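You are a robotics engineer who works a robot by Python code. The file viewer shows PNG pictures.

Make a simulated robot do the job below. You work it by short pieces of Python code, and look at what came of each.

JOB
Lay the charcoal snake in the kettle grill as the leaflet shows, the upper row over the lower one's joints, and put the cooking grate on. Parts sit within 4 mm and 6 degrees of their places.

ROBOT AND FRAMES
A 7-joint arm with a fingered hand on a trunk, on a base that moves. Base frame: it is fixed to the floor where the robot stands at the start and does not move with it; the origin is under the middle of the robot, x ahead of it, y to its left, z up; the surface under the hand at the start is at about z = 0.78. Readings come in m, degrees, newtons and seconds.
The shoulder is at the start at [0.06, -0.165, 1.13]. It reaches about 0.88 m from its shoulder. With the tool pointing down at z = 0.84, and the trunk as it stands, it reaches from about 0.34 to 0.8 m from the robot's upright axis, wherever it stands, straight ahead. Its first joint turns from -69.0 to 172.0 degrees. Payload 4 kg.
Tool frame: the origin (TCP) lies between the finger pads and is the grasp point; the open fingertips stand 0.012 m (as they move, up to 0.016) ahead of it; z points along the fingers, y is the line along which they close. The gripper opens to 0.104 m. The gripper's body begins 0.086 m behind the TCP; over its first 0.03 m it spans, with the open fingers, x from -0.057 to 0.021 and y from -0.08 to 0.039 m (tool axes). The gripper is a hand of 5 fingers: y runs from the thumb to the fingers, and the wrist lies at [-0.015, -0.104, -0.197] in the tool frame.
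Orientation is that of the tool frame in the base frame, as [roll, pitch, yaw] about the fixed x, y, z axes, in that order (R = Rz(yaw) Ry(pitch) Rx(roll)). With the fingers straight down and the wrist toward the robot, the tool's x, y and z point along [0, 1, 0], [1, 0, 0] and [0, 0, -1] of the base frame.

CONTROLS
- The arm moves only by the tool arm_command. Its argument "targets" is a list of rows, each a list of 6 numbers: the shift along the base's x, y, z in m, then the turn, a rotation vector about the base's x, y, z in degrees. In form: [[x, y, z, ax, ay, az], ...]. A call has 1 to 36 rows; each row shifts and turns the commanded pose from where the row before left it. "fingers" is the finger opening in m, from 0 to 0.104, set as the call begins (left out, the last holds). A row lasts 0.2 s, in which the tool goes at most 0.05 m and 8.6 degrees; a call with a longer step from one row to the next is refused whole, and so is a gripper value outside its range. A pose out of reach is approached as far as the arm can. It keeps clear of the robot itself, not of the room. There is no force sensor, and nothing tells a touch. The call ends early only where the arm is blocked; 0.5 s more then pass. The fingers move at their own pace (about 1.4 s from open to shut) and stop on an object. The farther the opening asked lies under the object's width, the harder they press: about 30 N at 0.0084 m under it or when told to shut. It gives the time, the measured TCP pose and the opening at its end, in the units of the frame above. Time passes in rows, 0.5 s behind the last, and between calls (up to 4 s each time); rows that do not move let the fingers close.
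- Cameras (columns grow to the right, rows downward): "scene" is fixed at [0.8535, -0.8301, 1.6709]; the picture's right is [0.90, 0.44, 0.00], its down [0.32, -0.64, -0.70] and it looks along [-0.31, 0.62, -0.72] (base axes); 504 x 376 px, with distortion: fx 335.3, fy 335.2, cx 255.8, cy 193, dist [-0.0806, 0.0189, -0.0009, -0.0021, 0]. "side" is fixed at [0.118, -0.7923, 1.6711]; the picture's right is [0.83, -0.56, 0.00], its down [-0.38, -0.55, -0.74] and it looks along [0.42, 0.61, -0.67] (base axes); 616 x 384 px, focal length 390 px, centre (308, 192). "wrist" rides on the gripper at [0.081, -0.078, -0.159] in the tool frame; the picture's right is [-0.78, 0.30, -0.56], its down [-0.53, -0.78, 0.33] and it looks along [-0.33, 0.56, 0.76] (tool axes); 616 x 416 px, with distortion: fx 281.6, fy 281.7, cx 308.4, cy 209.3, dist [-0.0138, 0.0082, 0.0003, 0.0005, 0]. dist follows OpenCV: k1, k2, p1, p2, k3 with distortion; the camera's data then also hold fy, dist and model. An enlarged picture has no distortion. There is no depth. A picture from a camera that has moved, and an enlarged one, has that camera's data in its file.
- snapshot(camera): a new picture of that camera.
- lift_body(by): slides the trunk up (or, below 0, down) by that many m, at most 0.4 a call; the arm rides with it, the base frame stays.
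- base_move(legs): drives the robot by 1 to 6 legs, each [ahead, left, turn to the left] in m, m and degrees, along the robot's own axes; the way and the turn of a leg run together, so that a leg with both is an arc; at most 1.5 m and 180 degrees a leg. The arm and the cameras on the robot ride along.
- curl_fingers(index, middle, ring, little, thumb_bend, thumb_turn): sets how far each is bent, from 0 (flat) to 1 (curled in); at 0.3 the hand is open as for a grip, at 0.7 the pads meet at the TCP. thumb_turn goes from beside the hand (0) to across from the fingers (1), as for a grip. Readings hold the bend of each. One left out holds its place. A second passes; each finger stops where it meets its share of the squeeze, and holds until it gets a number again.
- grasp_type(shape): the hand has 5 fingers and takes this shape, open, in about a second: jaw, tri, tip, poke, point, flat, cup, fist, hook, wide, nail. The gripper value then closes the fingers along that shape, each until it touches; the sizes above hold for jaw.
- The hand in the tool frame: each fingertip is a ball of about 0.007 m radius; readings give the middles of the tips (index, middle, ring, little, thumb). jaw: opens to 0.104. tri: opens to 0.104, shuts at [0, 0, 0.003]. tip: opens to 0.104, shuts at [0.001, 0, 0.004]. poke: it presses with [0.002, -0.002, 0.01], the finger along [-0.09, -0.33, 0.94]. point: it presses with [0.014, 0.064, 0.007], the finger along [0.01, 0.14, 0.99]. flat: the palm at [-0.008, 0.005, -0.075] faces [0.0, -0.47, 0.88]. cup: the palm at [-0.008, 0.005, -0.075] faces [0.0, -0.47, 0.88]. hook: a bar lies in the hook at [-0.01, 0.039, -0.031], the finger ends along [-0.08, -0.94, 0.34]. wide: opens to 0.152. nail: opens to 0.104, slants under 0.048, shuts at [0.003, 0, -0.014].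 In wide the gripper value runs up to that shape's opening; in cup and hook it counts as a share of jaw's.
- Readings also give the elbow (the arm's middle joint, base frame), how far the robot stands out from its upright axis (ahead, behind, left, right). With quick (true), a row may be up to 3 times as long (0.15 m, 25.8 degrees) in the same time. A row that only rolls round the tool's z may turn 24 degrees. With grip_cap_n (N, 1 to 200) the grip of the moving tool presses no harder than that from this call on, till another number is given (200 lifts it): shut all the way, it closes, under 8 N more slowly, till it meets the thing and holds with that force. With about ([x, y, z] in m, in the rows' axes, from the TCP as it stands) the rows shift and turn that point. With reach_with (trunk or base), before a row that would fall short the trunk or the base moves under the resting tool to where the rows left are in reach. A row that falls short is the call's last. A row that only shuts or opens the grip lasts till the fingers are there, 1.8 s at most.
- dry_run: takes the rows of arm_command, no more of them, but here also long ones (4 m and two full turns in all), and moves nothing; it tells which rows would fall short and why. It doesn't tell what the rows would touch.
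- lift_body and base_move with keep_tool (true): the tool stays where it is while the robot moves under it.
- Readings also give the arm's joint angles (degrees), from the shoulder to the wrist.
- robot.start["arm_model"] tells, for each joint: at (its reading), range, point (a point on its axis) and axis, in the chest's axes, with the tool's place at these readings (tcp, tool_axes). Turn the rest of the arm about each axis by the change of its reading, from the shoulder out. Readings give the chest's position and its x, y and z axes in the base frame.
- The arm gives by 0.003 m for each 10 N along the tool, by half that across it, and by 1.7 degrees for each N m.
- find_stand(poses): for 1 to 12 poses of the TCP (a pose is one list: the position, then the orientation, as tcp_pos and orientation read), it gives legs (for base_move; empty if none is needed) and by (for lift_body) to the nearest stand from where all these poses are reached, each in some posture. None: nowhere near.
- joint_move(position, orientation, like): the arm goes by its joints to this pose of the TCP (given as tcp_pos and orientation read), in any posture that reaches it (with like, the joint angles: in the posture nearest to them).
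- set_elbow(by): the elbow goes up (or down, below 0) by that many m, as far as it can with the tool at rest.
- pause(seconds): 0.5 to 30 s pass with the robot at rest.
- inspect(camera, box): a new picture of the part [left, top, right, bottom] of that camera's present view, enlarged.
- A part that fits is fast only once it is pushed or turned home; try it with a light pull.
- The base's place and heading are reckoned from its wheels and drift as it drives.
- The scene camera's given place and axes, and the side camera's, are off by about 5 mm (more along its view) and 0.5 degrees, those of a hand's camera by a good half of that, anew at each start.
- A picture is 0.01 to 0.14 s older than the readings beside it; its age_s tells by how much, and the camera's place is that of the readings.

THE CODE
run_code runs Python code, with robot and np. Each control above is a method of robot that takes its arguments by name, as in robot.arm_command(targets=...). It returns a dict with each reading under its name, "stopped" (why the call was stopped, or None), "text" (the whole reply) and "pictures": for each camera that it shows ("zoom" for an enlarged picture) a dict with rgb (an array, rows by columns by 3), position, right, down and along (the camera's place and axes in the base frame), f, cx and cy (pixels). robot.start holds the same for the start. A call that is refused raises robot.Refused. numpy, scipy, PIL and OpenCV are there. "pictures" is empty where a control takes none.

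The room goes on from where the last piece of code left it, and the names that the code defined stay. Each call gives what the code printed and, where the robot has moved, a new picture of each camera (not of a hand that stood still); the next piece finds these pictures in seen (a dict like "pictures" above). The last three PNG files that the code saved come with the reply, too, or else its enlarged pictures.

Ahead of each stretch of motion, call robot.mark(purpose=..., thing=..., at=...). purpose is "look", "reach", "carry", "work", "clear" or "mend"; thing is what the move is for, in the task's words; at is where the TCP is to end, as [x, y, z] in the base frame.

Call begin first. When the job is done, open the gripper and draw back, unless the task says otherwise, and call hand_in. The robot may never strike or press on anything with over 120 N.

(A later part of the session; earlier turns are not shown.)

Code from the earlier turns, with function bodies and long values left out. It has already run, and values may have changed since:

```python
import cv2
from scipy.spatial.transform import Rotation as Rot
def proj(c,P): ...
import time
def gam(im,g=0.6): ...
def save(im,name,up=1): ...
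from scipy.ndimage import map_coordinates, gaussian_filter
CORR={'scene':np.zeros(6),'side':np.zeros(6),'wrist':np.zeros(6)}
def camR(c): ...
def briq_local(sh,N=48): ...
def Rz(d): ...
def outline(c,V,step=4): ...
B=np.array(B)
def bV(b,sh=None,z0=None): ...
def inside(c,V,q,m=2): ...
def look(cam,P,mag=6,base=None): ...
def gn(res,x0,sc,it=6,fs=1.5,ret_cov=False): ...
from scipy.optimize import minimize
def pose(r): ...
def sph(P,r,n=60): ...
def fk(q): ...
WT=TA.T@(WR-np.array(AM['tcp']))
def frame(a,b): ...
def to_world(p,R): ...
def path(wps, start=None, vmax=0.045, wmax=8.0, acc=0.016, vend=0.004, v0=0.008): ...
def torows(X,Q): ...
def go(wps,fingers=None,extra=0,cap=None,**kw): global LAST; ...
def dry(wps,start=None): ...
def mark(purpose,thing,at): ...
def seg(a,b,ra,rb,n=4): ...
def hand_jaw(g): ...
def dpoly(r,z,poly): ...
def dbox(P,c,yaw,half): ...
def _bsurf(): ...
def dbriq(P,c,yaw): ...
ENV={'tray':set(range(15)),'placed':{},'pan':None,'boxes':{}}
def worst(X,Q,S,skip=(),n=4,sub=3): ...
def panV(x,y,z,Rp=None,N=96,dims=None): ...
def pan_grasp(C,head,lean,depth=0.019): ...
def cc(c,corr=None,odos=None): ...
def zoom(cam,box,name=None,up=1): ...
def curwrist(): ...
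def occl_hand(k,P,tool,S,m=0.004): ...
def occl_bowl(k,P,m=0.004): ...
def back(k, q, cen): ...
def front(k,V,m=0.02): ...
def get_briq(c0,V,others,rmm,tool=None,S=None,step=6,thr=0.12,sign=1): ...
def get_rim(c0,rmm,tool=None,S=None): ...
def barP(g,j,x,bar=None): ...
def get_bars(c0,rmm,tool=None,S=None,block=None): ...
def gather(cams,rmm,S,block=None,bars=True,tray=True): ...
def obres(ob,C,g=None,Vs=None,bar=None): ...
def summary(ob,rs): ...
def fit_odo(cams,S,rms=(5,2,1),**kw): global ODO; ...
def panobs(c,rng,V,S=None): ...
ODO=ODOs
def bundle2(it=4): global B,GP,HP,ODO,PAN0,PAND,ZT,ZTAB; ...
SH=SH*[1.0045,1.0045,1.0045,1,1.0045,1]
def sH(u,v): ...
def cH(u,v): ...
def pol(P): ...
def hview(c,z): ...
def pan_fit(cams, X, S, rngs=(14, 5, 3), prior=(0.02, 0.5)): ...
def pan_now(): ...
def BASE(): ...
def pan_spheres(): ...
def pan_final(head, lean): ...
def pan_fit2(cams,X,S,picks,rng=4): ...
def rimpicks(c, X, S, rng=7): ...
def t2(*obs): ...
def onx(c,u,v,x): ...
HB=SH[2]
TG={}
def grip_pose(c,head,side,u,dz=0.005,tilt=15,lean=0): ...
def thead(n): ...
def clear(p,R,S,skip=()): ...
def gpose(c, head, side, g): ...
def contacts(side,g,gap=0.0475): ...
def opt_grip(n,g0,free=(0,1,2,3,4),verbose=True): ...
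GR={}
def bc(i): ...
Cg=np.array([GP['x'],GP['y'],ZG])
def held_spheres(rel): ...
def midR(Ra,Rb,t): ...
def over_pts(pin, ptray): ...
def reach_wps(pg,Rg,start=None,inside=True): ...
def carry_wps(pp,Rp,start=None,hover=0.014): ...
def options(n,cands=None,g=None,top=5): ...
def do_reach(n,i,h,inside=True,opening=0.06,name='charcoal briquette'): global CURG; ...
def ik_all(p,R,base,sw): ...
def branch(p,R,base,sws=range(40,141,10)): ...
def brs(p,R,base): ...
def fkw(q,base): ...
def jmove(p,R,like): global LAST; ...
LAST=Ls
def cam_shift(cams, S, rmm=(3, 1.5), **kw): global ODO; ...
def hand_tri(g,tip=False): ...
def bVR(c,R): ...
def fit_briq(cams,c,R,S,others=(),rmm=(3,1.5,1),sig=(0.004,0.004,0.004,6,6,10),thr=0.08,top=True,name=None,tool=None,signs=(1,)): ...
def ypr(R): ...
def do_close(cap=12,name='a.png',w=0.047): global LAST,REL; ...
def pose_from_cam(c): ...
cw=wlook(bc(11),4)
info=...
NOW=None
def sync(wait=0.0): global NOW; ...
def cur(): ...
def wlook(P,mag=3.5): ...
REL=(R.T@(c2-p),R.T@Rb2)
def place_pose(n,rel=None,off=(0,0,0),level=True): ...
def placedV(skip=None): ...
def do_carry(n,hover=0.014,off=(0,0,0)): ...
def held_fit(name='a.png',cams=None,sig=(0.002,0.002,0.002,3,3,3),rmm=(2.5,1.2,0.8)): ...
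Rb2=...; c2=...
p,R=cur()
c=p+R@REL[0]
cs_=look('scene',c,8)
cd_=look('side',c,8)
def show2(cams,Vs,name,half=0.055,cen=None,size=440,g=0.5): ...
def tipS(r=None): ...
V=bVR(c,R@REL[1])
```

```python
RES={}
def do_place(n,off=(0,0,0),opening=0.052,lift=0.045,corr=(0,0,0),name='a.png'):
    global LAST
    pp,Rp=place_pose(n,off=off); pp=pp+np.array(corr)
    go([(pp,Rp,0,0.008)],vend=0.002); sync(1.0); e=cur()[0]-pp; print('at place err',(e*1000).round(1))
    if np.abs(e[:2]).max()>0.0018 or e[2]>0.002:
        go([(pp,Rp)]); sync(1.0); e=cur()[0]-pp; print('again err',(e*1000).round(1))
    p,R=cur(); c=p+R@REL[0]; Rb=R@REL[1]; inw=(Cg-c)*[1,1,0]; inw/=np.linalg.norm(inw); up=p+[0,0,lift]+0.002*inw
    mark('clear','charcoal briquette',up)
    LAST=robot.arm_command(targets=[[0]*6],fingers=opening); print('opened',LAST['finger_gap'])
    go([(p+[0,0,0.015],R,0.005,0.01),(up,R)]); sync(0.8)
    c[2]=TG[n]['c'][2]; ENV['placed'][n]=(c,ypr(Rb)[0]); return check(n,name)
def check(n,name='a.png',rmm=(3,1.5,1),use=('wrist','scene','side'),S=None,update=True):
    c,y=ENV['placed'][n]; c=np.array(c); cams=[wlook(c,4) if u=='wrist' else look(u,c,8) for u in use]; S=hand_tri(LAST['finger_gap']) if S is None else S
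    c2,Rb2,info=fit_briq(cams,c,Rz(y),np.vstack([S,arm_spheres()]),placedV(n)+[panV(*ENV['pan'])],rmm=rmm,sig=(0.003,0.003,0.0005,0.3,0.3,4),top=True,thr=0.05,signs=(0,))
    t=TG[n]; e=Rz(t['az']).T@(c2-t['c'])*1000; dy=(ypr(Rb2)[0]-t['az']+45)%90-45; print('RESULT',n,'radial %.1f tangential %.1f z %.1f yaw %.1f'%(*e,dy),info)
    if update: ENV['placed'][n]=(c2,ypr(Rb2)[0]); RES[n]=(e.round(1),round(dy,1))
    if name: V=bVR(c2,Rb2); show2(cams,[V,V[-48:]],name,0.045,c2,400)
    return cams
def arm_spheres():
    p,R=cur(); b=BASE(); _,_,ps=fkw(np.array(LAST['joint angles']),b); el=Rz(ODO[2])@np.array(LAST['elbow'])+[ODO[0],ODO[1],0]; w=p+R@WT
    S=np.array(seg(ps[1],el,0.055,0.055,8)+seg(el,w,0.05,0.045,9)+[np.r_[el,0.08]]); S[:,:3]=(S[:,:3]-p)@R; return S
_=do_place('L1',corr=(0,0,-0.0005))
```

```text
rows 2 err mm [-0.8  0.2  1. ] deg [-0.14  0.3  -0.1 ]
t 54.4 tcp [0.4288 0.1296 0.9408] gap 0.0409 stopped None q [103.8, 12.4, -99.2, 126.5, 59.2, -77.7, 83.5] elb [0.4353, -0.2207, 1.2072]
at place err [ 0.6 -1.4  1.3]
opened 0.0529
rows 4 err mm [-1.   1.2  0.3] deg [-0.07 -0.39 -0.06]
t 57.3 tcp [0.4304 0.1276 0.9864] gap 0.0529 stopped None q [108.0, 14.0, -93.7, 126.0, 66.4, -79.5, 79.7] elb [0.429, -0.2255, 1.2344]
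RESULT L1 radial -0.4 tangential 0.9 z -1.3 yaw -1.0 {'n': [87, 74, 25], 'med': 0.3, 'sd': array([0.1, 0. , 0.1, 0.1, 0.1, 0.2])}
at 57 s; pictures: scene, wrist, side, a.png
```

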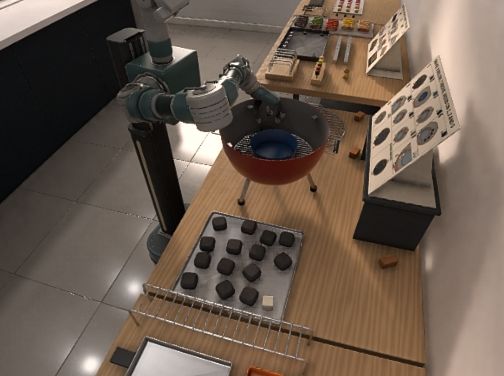

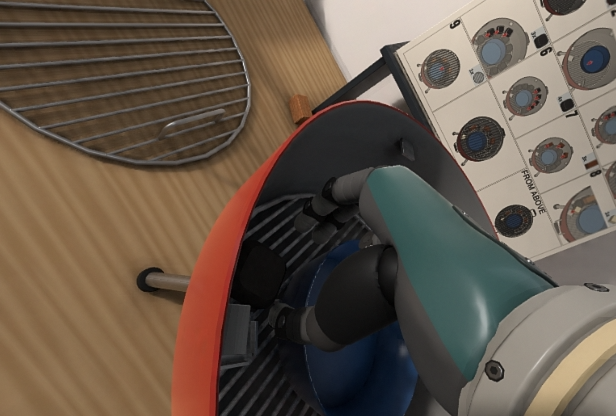

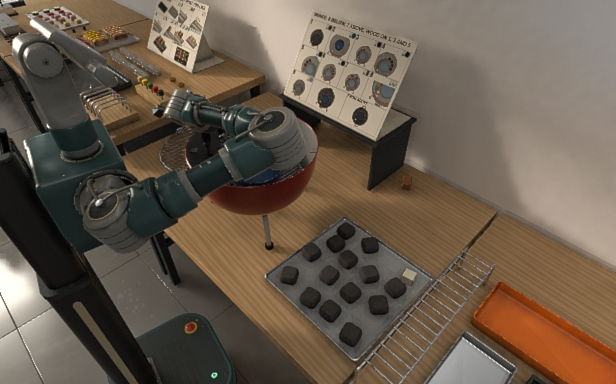

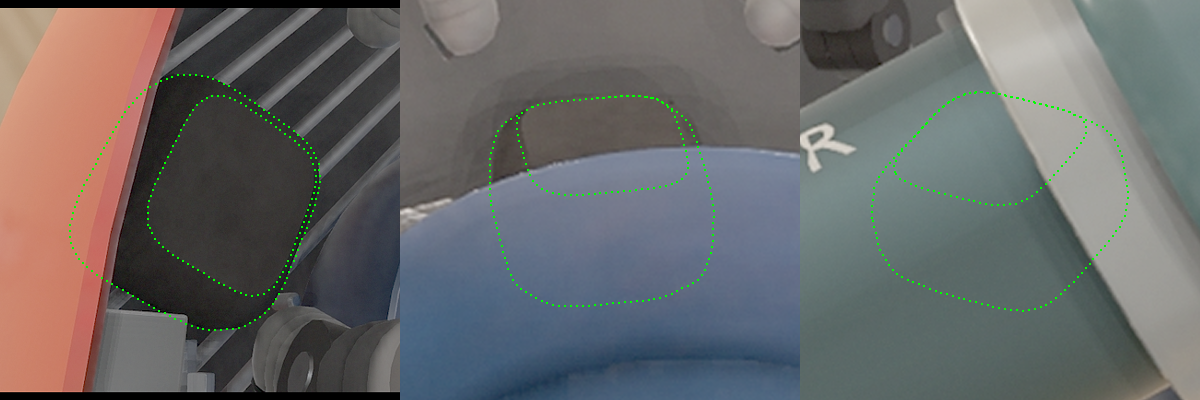

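```python
def opt_grip(n,g0,free=(0,1,2,3,4),verbose=True,tip=False):
    t=TG[n]; S=hand_tri(0.0475,tip); sc=np.array([1e-3,1e-3,1,1,1.]); tray_=ENV['tray']; ENV['tray']=set()
    def f(x,full=False):
        g=np.array(g0,float); g[list(free)]=x*sc[list(free)]; p,R=gpose(t['c'],thead(n),t['side'],g); cl=clear(p,R,S,(n,))
        for dz in (0.008,0.02,0.035):
            for k,v in clear(p+[0,0,dz],R,S,(n,)).items(): cl[k]=min(cl.get(k,1),v)
        c=contacts(t['side'],g)*1000; c=c[:2] if tip else c; cost=0
        for k,v in cl.items():
            v*=1000; need=3.5 if (k[0] in 'LU' or k in('stop','holder')) else 3 if k=='floor' else 7; cost+=max(0,need-v)**2*(1 if need<7 else 0.3)
        cost+=np.sum(np.maximum(0,np.abs(c[:,1])-13)**2)*0.3+np.sum(np.maximum(0,c[:,2]-6.5)**2)+np.sum(np.maximum(0,-2-c[:,2])**2)+0.01*g[4]**2+0.02*g[3]**2+0.002*g[2]**2+0.01*(g[0]*1000)**2
        return (g,cl,c) if full else cost
    x0=np.array(g0,float)[list(free)]/sc[list(free)]; s=minimize(f,x0,method='Nelder-Mead',options=dict(initial_simplex=x0+np.r_[[np.zeros(len(x0))],2*np.eye(len(x0))],maxfev=250)); g,cl,c=f(s.x,True); ENV['tray']=tray_
    if verbose: print(n,(g/sc).round(1),' '.join('%s %.1f'%(k,v*1000) for k,v in sorted(cl.items(),key=lambda x:x[1])[:4]),'contacts',c[:,1:].round(0).tolist())
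    return g
def bestm(p,R,base,sws=range(40,141,20)):
    b=branch(p,R,base,sws).get(-1); return (max(x[0] for x in b),0) if b else (-99,0)
ZG=0.9147
for n,t in TG.items(): t['c'][2]=ZG+HB*(0.5 if n[0]=='L' else 1.5)
GR['L2']=opt_grip('L2',GR['L2']); print(options('L2'))
```

```text
L2 [ 5.4  6.1  4.5 -0.8 -3.7] L1 3.4 pan 7.0 floor 12.3 bowl 18.5 contacts [[7.0, 7.0], [10.0, 5.0], [-7.0, 6.0]]
[(17, 4, np.float64(22.1), 'b5', 8, 15), (27, 10, np.float64(-21.2), 'b6', 19, 43), (30, 7, np.float64(-24.7), 'b2', 23, 45), (34, 0, np.float64(39.3), 'b1', 23, 10), (60, 7, np.float64(65.3), 'b3', 18, 55)]
at 57 s; pictures: none, as the robot has not moved
```

```python
def do_close(cap=12,name=None,g=None):
    global LAST,REL
    n,i,h,pg,Rg=CURG; oth=[bV(B[j]) for j in ENV['tray'] if j!=i]; sync(1.0)
    c,Rb,info=fit_briq([wlook(bc(i))],bc(i),Rz(B[i,2]),hand_tri(LAST['finger_gap']),oth,sig=(0.002,0.002,0.0004,0.1,0.1,1),top=False); dc=c-bc(i); print('seen',(dc*1000).round(1),ypr(Rb),info['med'],'hand err',((cur()[0]-pg)*1000).round(1))
    if np.abs(dc).max()>0.004: raise RuntimeError('briquette not where expected')
    p,R=cur(); tgt=pg+dc+Rg@[0,0.0012,0]; rows=torows(np.array([p,tgt]),Rot.from_matrix([R,Rg]))
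    if np.linalg.norm(tgt-p)<0.0012: rows=[[0]*6]
    LAST=robot.arm_command(targets=rows+[[0]*6]*2,fingers=0.0,grip_cap_n=cap); sync(1.0); p,R=cur(); ft=np.array(LAST['fingertips'])
    c0_=c+R@[0,(R.T@(p-c))[1]+((ft[0,1]+ft[1,1])/2+ft[4,1])/2,0]; c0_[2]=c[2]
    c2,Rb2,info=fit_briq([wlook(c,4)],c0_,Rb,hand_tri(0.046),oth,rmm=(2.5,1.2,0.8),sig=(0.003,0.003,0.0007,1,1,6),top=False,name=name)
    print('gap',LAST['finger_gap'],'moved',((c2-c)*1000).round(1),ypr(Rb2),info['med'],info['n'],'tips-centre',[(Rz(h).T@(p+R@ft[j]-c2)*1000).round(0).tolist() for j in (4,0,1)])
    Rb2=Rz(ypr(Rb2)[0]+90*round((h-B[i,2])/90)); REL=(R.T@(c2-p),R.T@Rb2); ENV['tray'].discard(i)
    if not 0.038<LAST['finger_gap']<0.05: raise RuntimeError('grip width is off')
def cycle(n,i,h,name='a.png',**kw):
    sync(); wp,ok=do_reach(n,i,h)
    if not ok: print('NOT MOVED'); return False
    mark('reach','charcoal briquette',CURG[3]); go(wp,fingers=0.06)
    if LAST['stopped']: return False
    do_close()
    if not do_carry(n,**kw): return False
    p,R=cur(); c=p+R@REL[0]; cams=[wlook(c,4),look('scene',c,8),look('side',c,8)]
    c2,Rb2,_=held_fit(None,cams[:1]); V=bVR(c,R@REL[1]); show2(cams,[V,V[-48:]],name,0.05,c,400); return True
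cycle('L2',4,22)
```

```text
reach 21 [('b4', 5.7, np.float64(20.0)), ('b5', 8.3, np.float64(20.0)), ('tab', 22.8, np.float64(0.0)), ('pan', 24.6, np.float64(0.0)), ('b8', 31.0, np.float64(20.0))] every row is in reach
rows 20 err mm [0.1 0.4 0.8] deg [-0.14  0.45  0.28]
t 61.7 tcp [ 0.4348 -0.3298  0.8082] gap 0.0593 stopped None q [81.9, 98.9, -106.1, 129.2, 55.6, -38.1, 24.3] elb [0.0783, -0.5021, 1.1193]
seen [-4.1  1.9  4.3] [22.7 -0.1 -0. ] 0.73 hand err [-0.2 -0.2  1. ]
Traceback (most recent call last):
  File "code71", line 23, in <module>
    cycle('L2',4,22)
    ~~~~~^^^^^^^^^^^
  File "code71", line 19, in cycle
    do_close()
    ~~~~~~~~^^
  File "code71", line 5, in do_close
    if np.abs(dc).max()>0.004: raise RuntimeError('briquette not where expected')
                               ^^^^^^^^^^^^^^^^^^^^^^^^^^^^^^^^^^^^^^^^^^^^^^^^^^
RuntimeError: briquette not where expected
at 62 s; pictures: scene, wrist, side, 238_zoom.png
```

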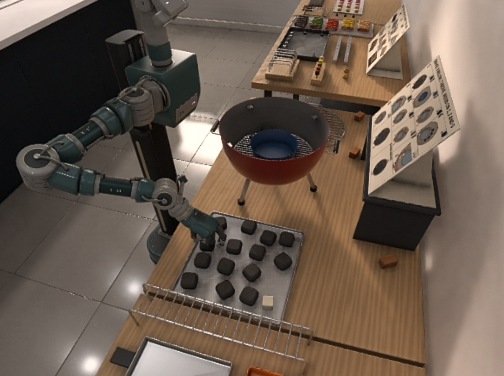

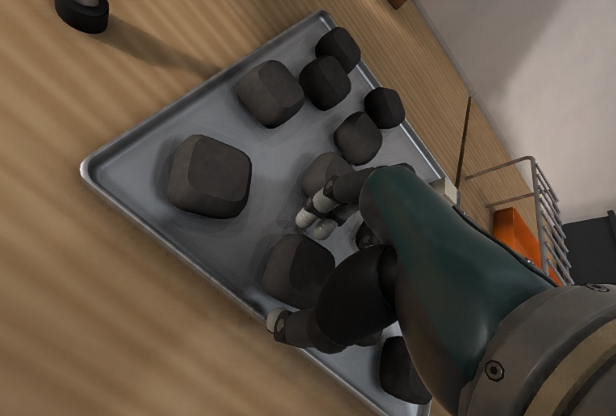

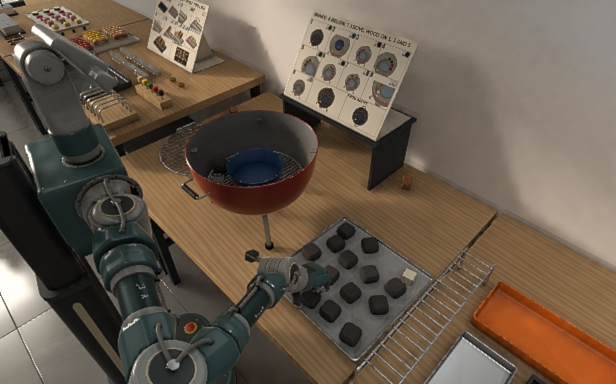

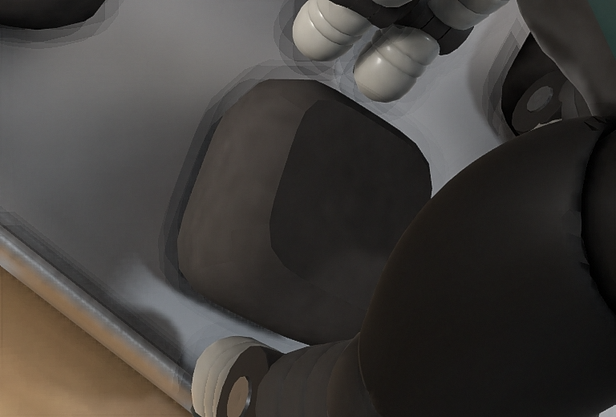

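```python
sync(); cw=wlook(bc(4)); V=bV(B[4]); show2([cw,look('scene',bc(4),8)],[V,V[-48:]],'a.png',0.045,bc(4),500)
d=cam_shift([zoom('wrist',[150,10,450,230])],hand_tri(0.06),rmm=(2,1),bars=False)
for sg in ((0,),(1,)):
    c,Rb,info=fit_briq([cw],bc(4)-d,Rz(B[4,2]),hand_tri(0.06),[bV(B[j]) for j in ENV['tray'] if j!=4],rmm=(1.5,1,0.7),sig=(0.002,0.002,0.0001,0.1,0.1,1),top=True,signs=sg); print((c-bc(4))*1000,ypr(Rb),info)
```

```text
cam shift mm [ 0.7  0.5 -0.1] {'b': (197, 0.25)}
[-0.4917 -0.3987  0.1021] [22.1 -0.   0. ] {'n': [90, 61], 'med': 0.24, 'sd': array([0.1, 0. , 0.1, 0.1, 0.1, 0.2])}
[-0.4411 -0.4662  0.0733] [22.2 -0.  -0. ] {'n': [59, 61], 'med': 0.24, 'sd': array([0.1, 0.1, 0.1, 0.1, 0.1, 0.3])}
at 62 s; pictures: a.png
```

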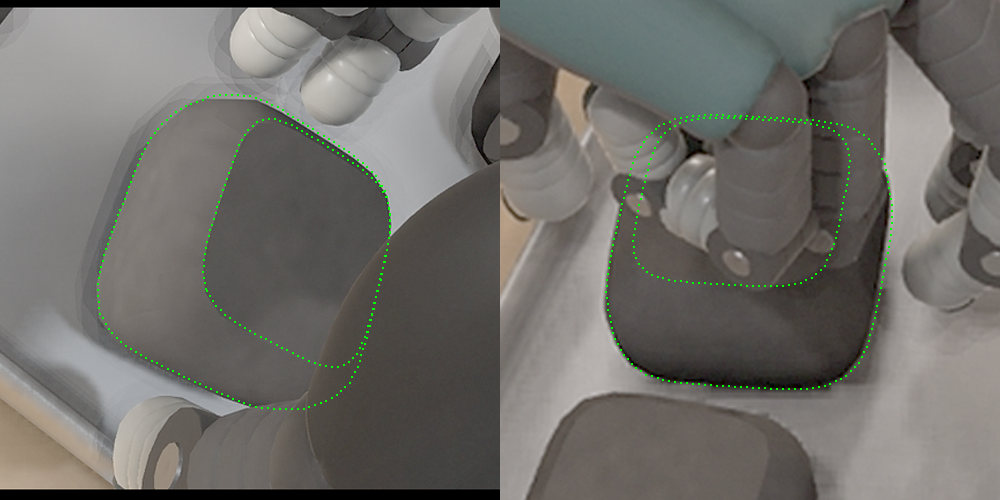

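```python
def grads(c):
    if '_gr' not in c:
        g=gaussian_filter(np.log(c['rgb'].astype(float).mean(2)+6),1.0); c['_gr']=np.gradient(g)
    return c['_gr']
def coarse(cams,c,R,S,others=(),rng=0.003,yaw=6,tool=None,L=None,ntop=48,step=0.0004):
    tool=tool or cur(); L=briq_local(SH) if L is None else L; best=None; xs=np.arange(-rng,rng+1e-9,step); D=np.array([(a,b,0) for a in xs for b in xs])
    for dy in np.arange(-yaw,yaw+.1,1.5):
        V=L@(Rz(dy)@R).T+c; tot=np.zeros(len(D)); cnt=0
        for cm in cams:
            k=cc(cm)
            if not front(k,V): continue
            gy,gx=grads(cm); H,W=gx.shape; ppm=k['f']/((c-k['position'])@camR(k)[:,2]); duv=proj(k,c+D)-proj(k,c); oth=[v for v in others if np.linalg.norm(v.mean(0)-k['position'])<np.linalg.norm(c-k['position'])+0.05 and front(k,v)]
            for isTop in (0,1):
                W_=V[-ntop:] if isTop else V; p,n=outline(k,W_,max(3,ppm*0.0015)); ok=~occl_bowl(k,back(k,p,W_.mean(0)),0.002)&(p[:,0]>8)&(p[:,0]<W-8)&(p[:,1]>8)&(p[:,1]<H-8)
                if S is not None: ok&=~occl_hand(k,back(k,p,W_.mean(0)+0.012*(c-k['position'])/np.linalg.norm(c-k['position'])),tool,S,0.002)
                for V2 in oth:
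                    if not isTop or V2[:,2].max()>V[:,2].max()+0.005: ok&=~inside(k,V2,p,3)
                if isTop: ok&=inside(k,V,p,-ppm*0.001)
                if ok.sum()<3: continue
                P=p[ok][None]+duv[:,None]-.5; n=n[ok]; a=map_coordinates(gx,[P[...,1],P[...,0]],order=1); b=map_coordinates(gy,[P[...,1],P[...,0]],order=1)
                gn_=np.abs(a*n[:,0]+b*n[:,1]); gt=np.abs(-a*n[:,1]+b*n[:,0]); tot+=(np.tanh(np.maximum(gn_-gt,0)/0.03)).sum(1); cnt+=ok.sum()
        if cnt==0: return c,R,0
        j=np.argmax(tot)
        if best is None or tot[j]/cnt>best[0]: best=(tot[j]/cnt,D[j],dy)
    return c+best[1],Rz(best[2])@R,round(float(best[0]),2)
def robust_briq(cams,c,R,S,others,rng=0.003,yaw=6,zs=0.0002,ts=0.2):
    c1,R1,sc_=coarse(cams,c,R,S,others,rng,yaw)
    c2,R2,info=fit_briq(cams,c1,R1,S,others,rmm=(0.7,0.5),sig=(0.001,0.001,zs,ts,ts,1.5),top=True,thr=0.04,signs=(0,))
    return c2,R2,(sc_,info['med'] if info else None,info['n'] if info else None)
def do_close(cap=12,name=None):
    global LAST,REL
    n,i,h,pg,Rg=CURG; oth=[bV(B[j]) for j in ENV['tray'] if j!=i]; sync(1.0)
    c,Rb,info=robust_briq([wlook(bc(i))],bc(i),Rz(B[i,2]),hand_tri(LAST['finger_gap']),oth,0.0024,0); dc=c-bc(i); print('seen',(dc*1000).round(1),info,'hand err',((cur()[0]-pg)*1000).round(1))
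    if np.abs(dc).max()>0.0022: raise RuntimeError('briquette not where expected')
    p,R=cur(); tgt=pg+dc+Rg@[0,0.0012,0]; rows=torows(np.array([p,tgt]),Rot.from_matrix([R,Rg]))
    if np.linalg.norm(tgt-p)<0.0012: rows=[[0]*6]
    LAST=robot.arm_command(targets=rows+[[0]*6]*2,fingers=0.0,grip_cap_n=cap); sync(1.0); p,R=cur(); ft=np.array(LAST['fingertips'])
    c0_=c+R@[0,(R.T@(p-c))[1]+((ft[0,1]+ft[1,1])/2+ft[4,1])/2,0]; c0_[2]=c[2]; cw=wlook(c,4)
    c2,Rb2,info=robust_briq([cw],c0_,Rb,hand_tri(0.046),oth,0.0028,9,0.0003,1.0)
    print('gap',LAST['finger_gap'],'moved',((c2-c)*1000).round(1),'ypr',ypr(Rb2)-[B[i,2],0,0],info,'tips',[(Rz(h).T@(p+R@ft[j]-c2)*1000).round(0).tolist() for j in (4,0,1)])
    V=bVR(c2,Rb2); show2([cw],[V,V[-48:]],'b.png',0.04,c2,330)
    Rb2=Rz(ypr(Rb2)[0]+90*round((h-B[i,2])/90)); REL=(R.T@(c2-p),R.T@Rb2); ENV['tray'].discard(i)
    if not 0.038<LAST['finger_gap']<0.05: raise RuntimeError('grip width is off')
def check(n,name='a.png',use=('wrist','scene','side'),S=None,update=True,rng=0.0032):
    c,y=ENV['placed'][n]; c=np.array(c); c[2]=TG[n]['c'][2]; cams=[wlook(c,4) if u=='wrist' else look(u,c,8) for u in use]; S=hand_tri(LAST['finger_gap']) if S is None else S
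    c2,Rb2,info=robust_briq(cams,c,Rz(y),np.vstack([S,arm_spheres()]),placedV(n)+[panV(*ENV['pan'])],rng,4.5,0.0005,0.3)
    t=TG[n]; e=Rz(t['az']).T@(c2-t['c'])*1000; dy=(ypr(Rb2)[0]-t['az']+45)%90-45; print('RESULT',n,'radial %.1f tangential %.1f z %.1f yaw %.1f'%(*e,dy),info)
    if update: ENV['placed'][n]=(c2,ypr(Rb2)[0]); RES[n]=(e.round(1),round(dy,1))
    if name: V=bVR(c2,Rb2); show2(cams,[V,V[-48:]],name,0.045,c2,330)
    return cams
def hover_look(name='a.png'):
    p,R=cur(); c=p+R@REL[0]; Rb=R@REL[1]; cams=[wlook(c,4),look('scene',c,8),look('side',c,8)]
    c2,Rb2,info=robust_briq(cams,c,Rb,np.vstack([hand_tri(0.046),arm_spheres()]),placedV()+[panV(*ENV['pan'])],0.002,3,0.0007,1.5); print('held: shift',((c2-c)*1000).round(1),'dypr',(ypr(Rb2)-ypr(Rb)).round(1),info)
    V=bVR(c,Rb); show2(cams,[V,V[-48:]],name,0.05,c,360); return c2-c
def cycle(n,i,h,**kw):
    sync(); wp,ok=do_reach(n,i,h)
    if not ok: print('NOT MOVED'); return False
    mark('reach','charcoal briquette',CURG[3]); go(wp,fingers=0.06)
    if LAST['stopped']: return False
    do_close()
    if do_carry(n,**kw): hover_look()
def show(r=None):
    r=r or LAST
    if r['stopped']: print('STOPPED',r['stopped'])
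def go(wps,fingers=None,extra=0,cap=None,pre=0,**kw):
    global LAST
    X,Q=path(wps,**kw); rows=[[0]*6]*pre+torows(X,Q)+[[0]*6]*extra
    while rows:
        a={'targets':rows[:36]}; rows=rows[36:]
        if fingers is not None: a['fingers']=float(fingers); fingers=None
        if cap is not None: a['grip_cap_n']=cap
        LAST=robot.arm_command(**a)
        if LAST['stopped']: print(LAST['text']); raise RuntimeError('stopped')
    p,R=cur(); e=(p-X[-1])*1000; ea=np.degrees((Rot.from_matrix(R)*Q[-1].inv()).magnitude())
    if np.linalg.norm(e)>4 or ea>1.2: print('large error',e.round(1),ea,LAST['text'])
    if len(X)>9: print('t',LAST['clock'],'q',LAST['joint angles'],'elb',LAST['elbow'])
    return LAST
def do_place(n,off=(0,0,0),opening=0.052,lift=0.045,corr=(0,0,0),name='a.png'):
    global LAST
    sync(); pp,Rp=place_pose(n,off=off); pp=pp+np.array(corr)
    go([(pp,Rp,0,0.008)],vend=0.002); sync(1.0); e=cur()[0]-pp; print('at place err',(e*1000).round(1))
    if np.linalg.norm(e[:2])>0.002 or e[2]>0.002:
        go([(pp,Rp)]); sync(1.0); e=cur()[0]-pp; print('again err',(e*1000).round(1))
    p,R=cur(); c=p+R@REL[0]; Rb=R@REL[1]; inw=(Cg-c)*[1,1,0]; inw/=np.linalg.norm(inw); up=p+[0,0,lift]+0.002*inw
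    mark('clear','charcoal briquette',up)
    go([(p+[0,0,0.015],R,0.005,0.01),(up,R)],fingers=opening,pre=2); sync(0.8)
    c[2]=TG[n]['c'][2]; ENV['placed'][n]=(c,ypr(Rb)[0]); check(n,name)
do_close()
if do_carry('L2'): hover_look()
```

```text
seen [-0.5 -0.4  0.1] (0.87, 0.25, [91, 62]) hand err [-0.2 -0.2  1. ]
gap 0.0447 moved [-0.6 -0.6  0.1] ypr [ 0.2311 -0.1     0.1   ] (0.83, 0.24, [64, 59]) tips [[-31.0, 7.0, 6.0], [30.0, 12.0, 4.0], [32.0, -5.0, 5.0]]
carry 23 [('b5', 10.7, np.float64(0.0)), ('L1', 12.1, np.float64(22.0)), ('pan', 17.9, np.float64(22.0))] held [('pan', 8.3, np.float64(20.0)), ('L1', 11.4, np.float64(22.0)), ('b8', 13.1, np.float64(0.0))] final [(6.0, 'L1'), (7.0, 'pan'), (12.1, 'floor')] every row is in reach
t 67.4 q [103.4, 2.1, -97.2, 108.3, 66.3, -92.4, 103.7] elb [0.4382, -0.1575, 1.2098]
settled [-0.8 -2.2  0.9] err [-0.5 -1.4  1.8]
held: shift [ 2.2 -0.1 -0.6] dypr [ 2.7  0.5 -1.6] (0.7, 0.47, [13, 17, 4, 36])
at 67 s; pictures: scene, wrist, side, b.png, a.png
```

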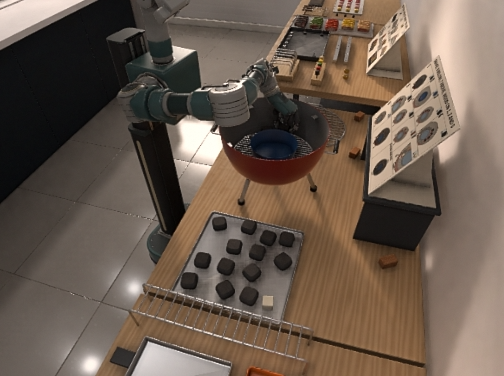

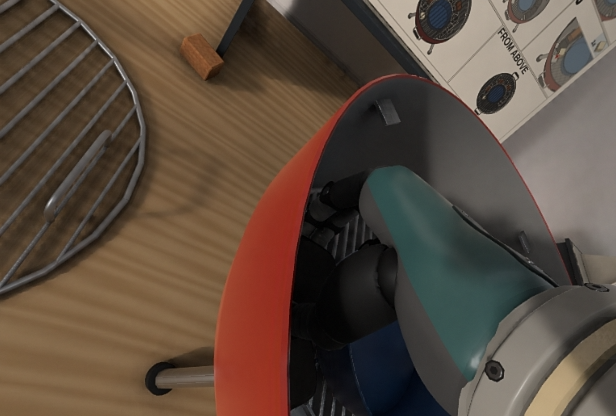

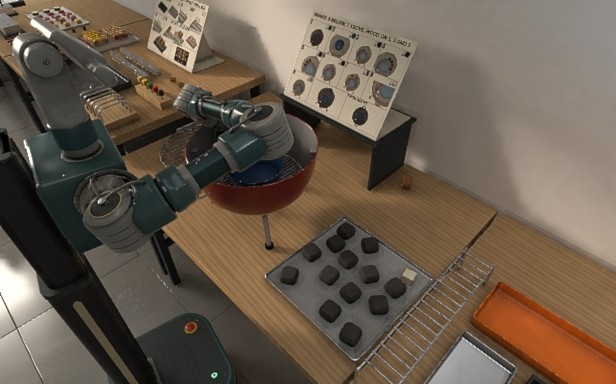

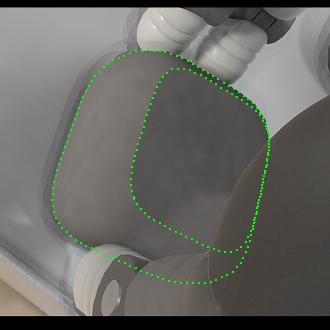

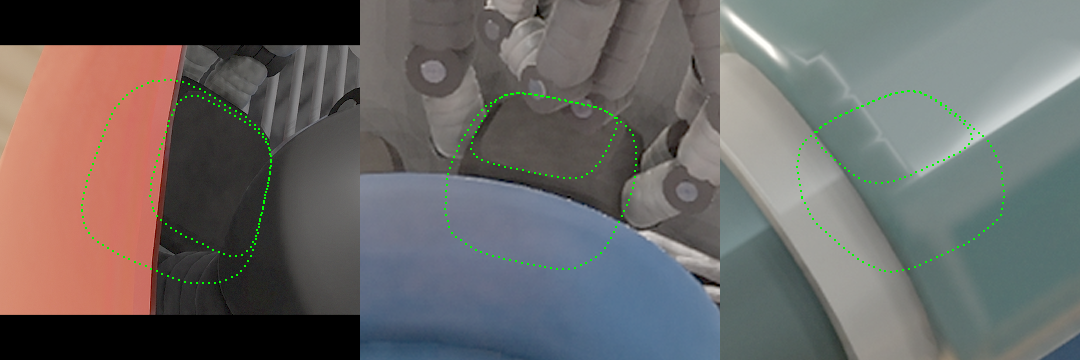

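```python
print(LAST['finger_gap'],[LAST['fingertips'][j] for j in (4,0,1)],REL[0])
sync(); p,R=cur(); c=p+R@REL[0]; Rb=R@REL[1]; cams=[wlook(c,4),look('scene',c,8)]
c2,Rb2,info=robust_briq(cams,c,Rb,hand_tri(0.046),placedV()+[panV(*ENV['pan'])],0.0032,6,0.0007,1.5); print('held: shift',((c2-c)*1000).round(1),'dypr',(ypr(Rb2)-ypr(Rb)).round(1),info)
V=bVR(c2,Rb2); show2(cams,[V,V[-48:]]+[tipS()[j] for j in (0,1,4)],'a.png',0.045,c,600)
```

```text
0.0409 [[0.0006, -0.03, 0.0037], [0.0077, 0.027, 0.0042], [-0.0088, 0.028, 0.0041]] [-0.0051 -0.0026  0.0092]
held: shift [ 2.2 -0.1 -0.6] dypr [ 2.8  0.7 -1.4] (0.69, 0.6, [12, 15, 4, 37])
at 67 s; pictures: a.png
```

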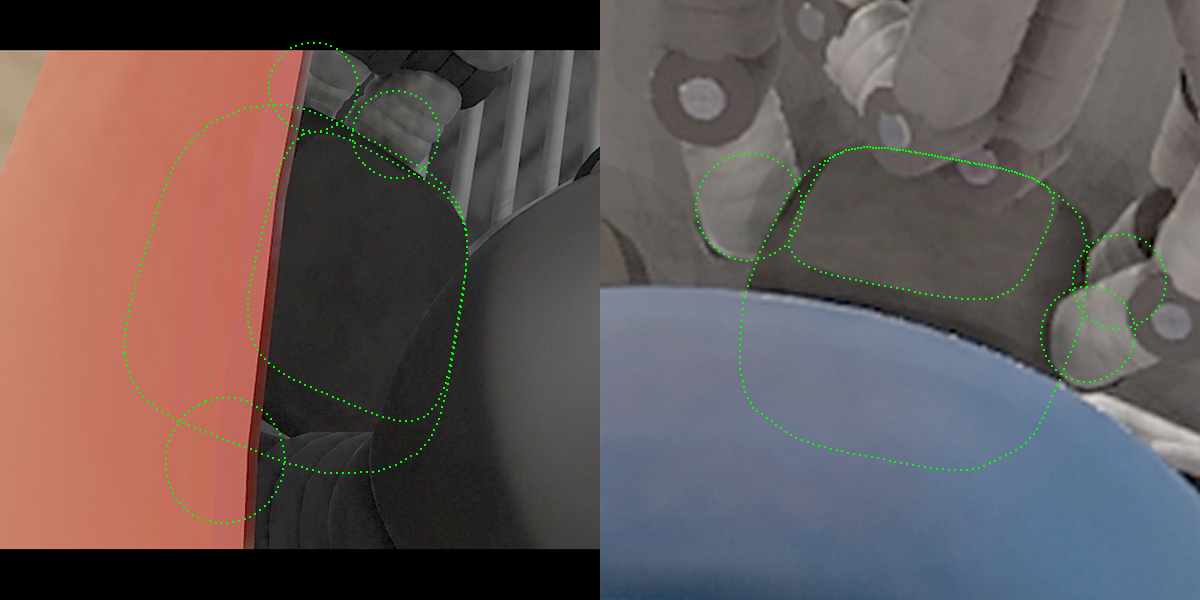

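```python
def set_rel(c2,Rb2,level=True):
    global REL
    p,R=cur(); REL=(R.T@(c2-p),R.T@(Rz(ypr(Rb2)[0]) if level else Rb2))
def final_clear(n,off=(0,0,0),S=None):
    pp,Rp=place_pose(n,off=off); S=hand_tri(0.046) if S is None else S; cl=clear(pp,Rp,S)
    for k,v in clear(pp+[0,0,0.006],Rp,S).items(): cl[k]=min(cl.get(k,1),v)
    print('final clearance',sorted((round(v*1000,1),k) for k,v in cl.items())[:3]); return min(cl.values())
set_rel(c2,Rb2); final_clear('L2'); do_place('L2')
```

```text
final clearance [(5.9, 'L1'), (6.3, 'pan'), (12.7, 'floor')]
at place err [ 0.8  1.8 -1.8]
RESULT L2 radial 1.6 tangential -0.2 z 0.2 yaw -3.3 (0.65, 0.31, [49, 52, 42, 10])
at 71 s; pictures: scene, wrist, side, a.png
```

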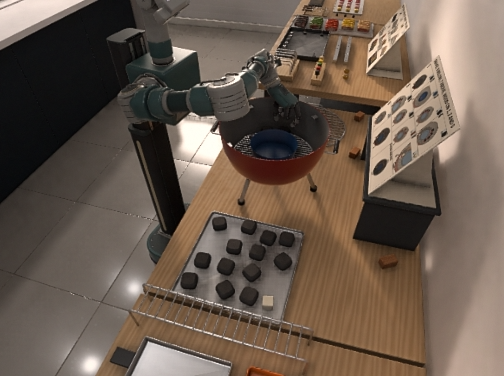

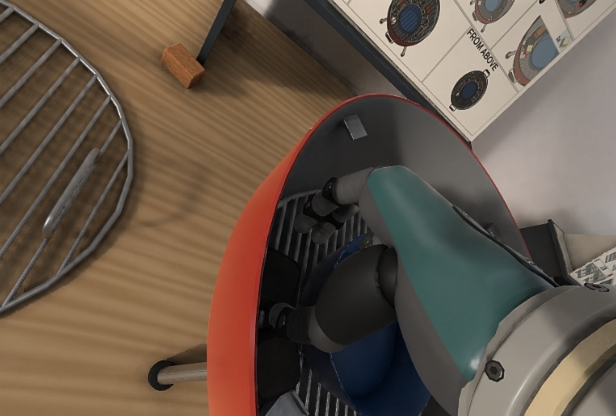

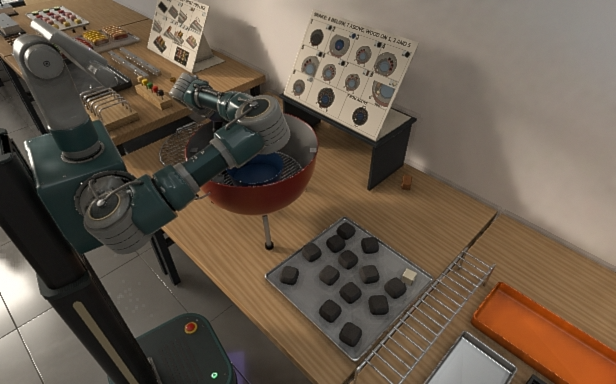

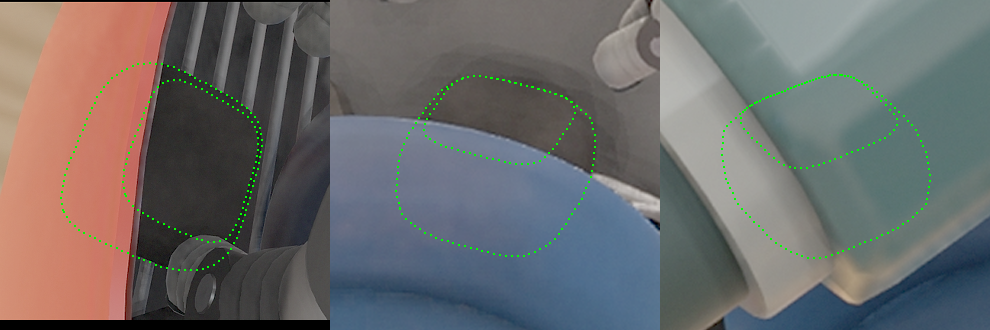

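```python
SUM=np.zeros(3); LOG=[]
if not hasattr(robot,'_wrapped'):
    pass
def armc(**a):
    global SUM,LAST
    LAST=robot.arm_command(**a); SUM=SUM+np.array(a['targets'],float)[:,:3].sum(0); return LAST
def go(wps,fingers=None,extra=0,cap=None,pre=0,**kw):
    X,Q=path(wps,**kw); rows=[[0]*6]*pre+torows(X,Q)+[[0]*6]*extra
    while rows:
        a={'targets':rows[:36]}; rows=rows[36:]
        if fingers is not None: a['fingers']=float(fingers); fingers=None
        if cap is not None: a['grip_cap_n']=cap
        armc(**a)
        if LAST['stopped']: print(LAST['text']); raise RuntimeError('stopped')
    p,R=cur(); e=(p-X[-1])*1000; ea=np.degrees((Rot.from_matrix(R)*Q[-1].inv()).magnitude())
    if np.linalg.norm(e)>4 or ea>1.2: print('large error',e.round(1),ea,LAST['text'])
    if len(X)>9: print('t',LAST['clock'],'q',LAST['joint angles'],'elb',LAST['elbow'])
    return LAST
sync(); SUM=NOW[1][0].copy()
GR['L3']=opt_grip('L3',[0.006,0.006,4,0,0],(0,1,2,3)); print(options('L3'))
wp,ok=do_reach('L3',10,-21)
if ok:
    mark('reach','charcoal briquette',CURG[3]); go(wp,fingers=0.06); print('end',((pose(LAST)[0]-SUM)*1000).round(1)); t0=time.time()
    for k in range(8):
        c=sync(0.2); print(round(time.time()-t0,1),((NOW[1][0]-SUM)*1000).round(2),c['age_s'])
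```

```text
L3 [ 7.2  4.4  2.1 -5.4  0. ] L2 2.3 tab 6.7 pan 6.7 floor 8.5 contacts [[7.0, 7.0], [14.0, 1.0], [-3.0, 1.0]]
[(0, 7, np.float64(-24.7), 'b2', 25, 45), (3, 10, np.float64(-21.2), 'b6', 20, 46), (64, 0, np.float64(39.3), 'b1', 22, 12), (90, 7, np.float64(65.3), 'b3', 13, 48), (119, 1, np.float64(94.3), 'b5', 20, 44)]
reach 22 [('b10', 5.8, np.float64(21.0)), ('b6', 20.1, np.float64(21.0)), ('b14', 21.4, np.float64(21.0)), ('b9', 23.5, np.float64(21.0)), ('pan', 26.5, np.float64(0.5))] every row is in reach
large error [-2.4  2.4 -2.6] 0.4627690466940669 clock: 75.6
tcp_pos: [0.6101, -0.3576, 0.803]
orientation: [-174.8, 1.9, 69.4]
finger_gap: 0.0586
shape: tri
bend: [0.47, 0.47, 0.95, 0.96, 0.47, 1.0]
fingertips: [[0.0093, 0.0368, 0.0038], [-0.0073, 0.0362, 0.0039], [-0.0248, -0.0066, -0.056], [-0.0374, -0.0084, -0.0621], [-0.0002, -0.0378, 0.003]]
joint angles: [83.0, 67.5, -102.2, 97.5, 53.4, -56.5, 65.2]
elbow: [0.2545, -0.4733, 1.1119]
joints allow a turn about the tool's z of: [150.0, -140.0]
trunk travel left (down, up): [-0.624, 0.286]
robot x, y, heading: [0.045, -0.0011, -0.0]
stands out: [0.629, 0.24, 0.24, 0.544]
chest position: [0.0507, -0.0048, 1.1349]
chest axes: [[1.0, -0.0004, -0.0022], [0.0004, 1.0, 0.0036], [0.0022, -0.0036, 1.0]]
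t 75.6 q [83.0, 67.5, -102.2, 97.5, 53.4, -56.5, 65.2] elb [0.2545, -0.4733, 1.1119]
end [-2.4  2.4 -2.6]
1.9 [-2.08 -0.1  -3.28] 0.031
3.2 [-2.08 -0.1  -3.28] 0.031
3.9 [-2.08 -0.1  -3.28] 0.031
4.6 [-2.08 -0.1  -3.28] 0.031
5.4 [-2.08 -0.1  -3.28] 0.031
6.1 [-2.08 -0.1  -3.28] 0.031
6.8 [-2.08 -0.1  -3.28] 0.031
7.6 [-2.08 -0.1  -3.28] 0.031
at 76 s; pictures: scene, wrist, side
```

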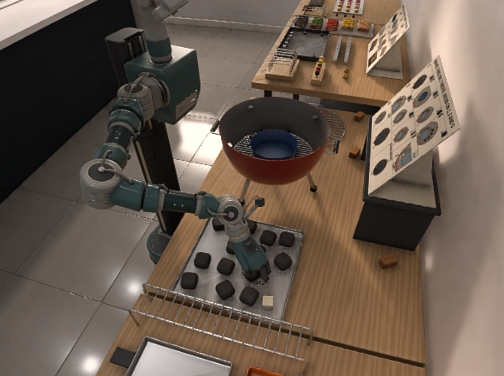

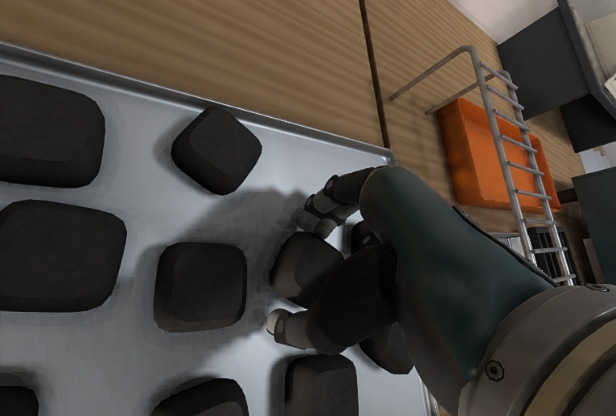

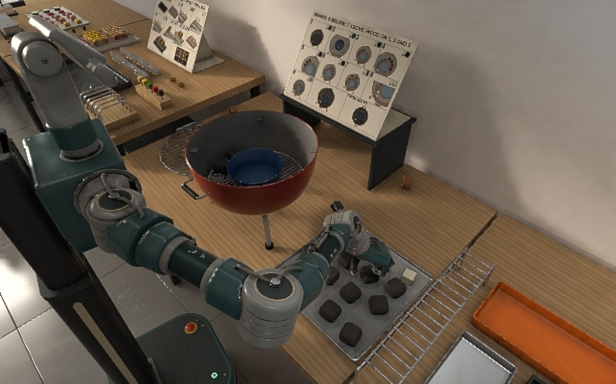

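```python
for k in range(3):
    LAST=robot.pause(seconds=0.5); print(LAST['clock'],((pose(LAST)[0]-SUM)*1000).round(1),LAST['chest position'],LAST['joint angles'])
sync(); print(((NOW[1][0]-SUM)*1000).round(1))
```

```text
76.1 [-2.3  2.4 -2.8] [0.0507, -0.0048, 1.1349] [83.0, 67.5, -102.2, 97.5, 53.4, -56.5, 65.2]
76.6 [-2.3  2.5 -2.7] [0.0507, -0.0048, 1.1349] [83.0, 67.5, -102.2, 97.5, 53.4, -56.5, 65.2]
77.1 [-2.2  2.4 -2.7] [0.0507, -0.0048, 1.1349] [83.0, 67.5, -102.2, 97.5, 53.4, -56.5, 65.2]
[-1.9 -0.1 -3.4]
at 77 s; pictures: scene, wrist, side
```

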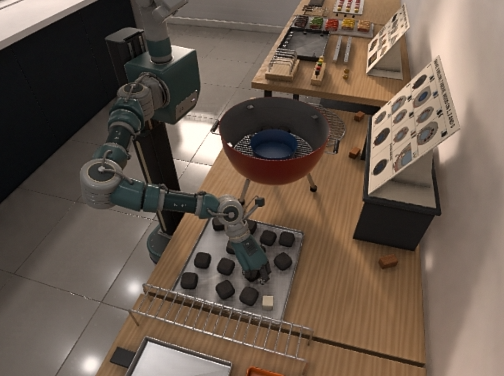

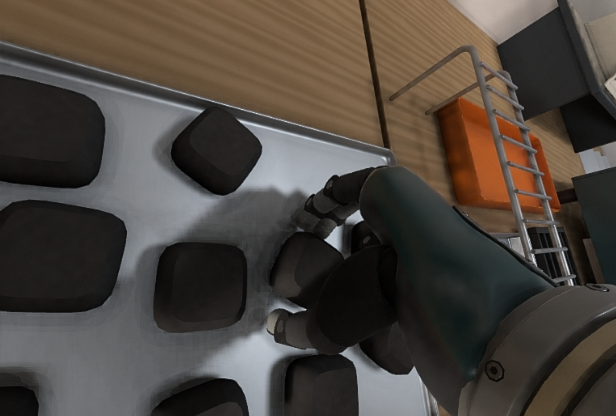

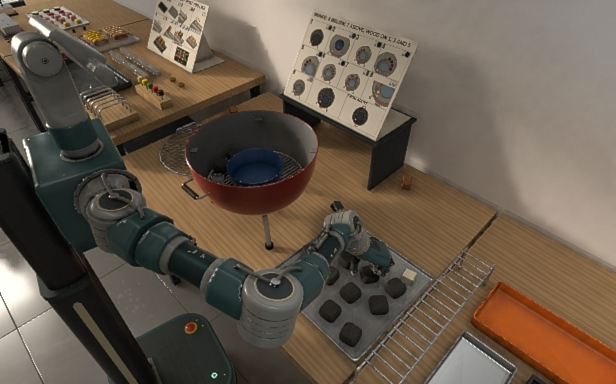

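```python
n,i,h,pg,Rg=CURG; sync(); a=cur()[0]; print('err',((a-pg)*1000).round(1))
armc(targets=[[0,0,0.0015,0,0,0],[0]*6]); sync(); print('step',((cur()[0]-a)*1000).round(1),'err',((cur()[0]-pg)*1000).round(1),'reading',((pose(LAST)[0]-NOW[1][0])*1000).round(1))
```

```text
err [-1.9 -0.1 -3.4]
step [0.1 0.6 3.2] err [-1.8  0.5 -0.2] reading [ 0.7  2.3 -1.5]
at 78 s; pictures: scene, wrist, side
```

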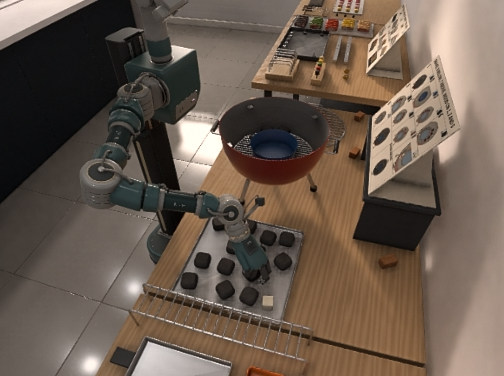

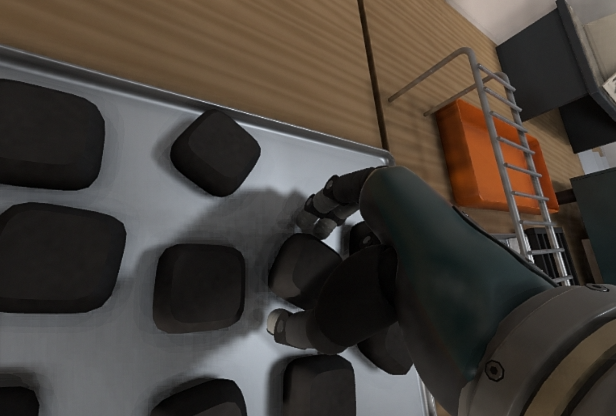

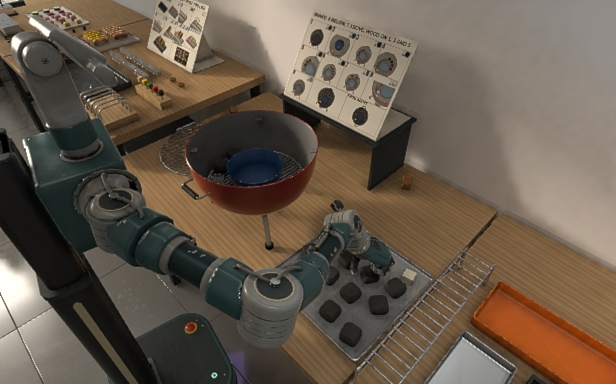

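```python
V6=[zoom('wrist',[0,60,300,416])]
d=cam_shift(V6,hand_tri(0.06),rmm=(3,1.5,1),bars=False)
def cam_fit6(cams,S,rmm=(3,1.5,1),**kw):
    keep=CORR['wrist'].copy(); Rc=camR(cc(cams[0])); d=np.zeros(6); lever=Rc.T@(cur()[0]-cc(cams[0])['position'])
    def K(x):
        w=Rc.T@x[3:]; return keep+np.r_[Rc.T@x[:3]-np.cross(w,lever),w]
    for r_ in rmm:
        ob=gather(cams,r_,S,**kw); Vs={i:bV(B[i]) for i in ENV['tray']}
        s=gn(lambda x:np.r_[0.5*np.concatenate(obres(ob,lambda c:cc(c,{'wrist':K(x)}),None,Vs)),x/np.r_[[0.002]*3,[0.004]*3]],d,[1e-3]*6,4,0.7); d=s.x; CORR['wrist']=K(d)
    sm=summary(ob,obres(ob,cc)); CORR['wrist']=keep; print('tcp shift mm',(d[:3]*1000).round(1),'deg',np.degrees(d[3:]).round(2),sm); return d
d=cam_fit6(V6,hand_tri(0.06),bars=False)
print('rot reading-camera',np.degrees(Rot.from_matrix(pose(LAST)[1]@NOW[1][1].T).as_rotvec()))
t,Rt,ps,ax=fk(LAST['joint angles']); ca=np.array(LAST['chest axes']).T; print('fk-camera',(ca@t+LAST['chest position']-NOW[1][0])*1000)
```

```text
cam shift mm [ 1.5  0.5 -0.2] {'b': (255, 0.29)}
tcp shift mm [ 1.5  0.5 -0.2] deg [-0.04  0.14 -0.03] {'b': (253, 0.27)}
rot reading-camera [ 0.0916 -0.056   0.1518]
fk-camera [-1.6856  2.2728  2.0405]
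at 78 s; pictures: 289_zoom.png
```

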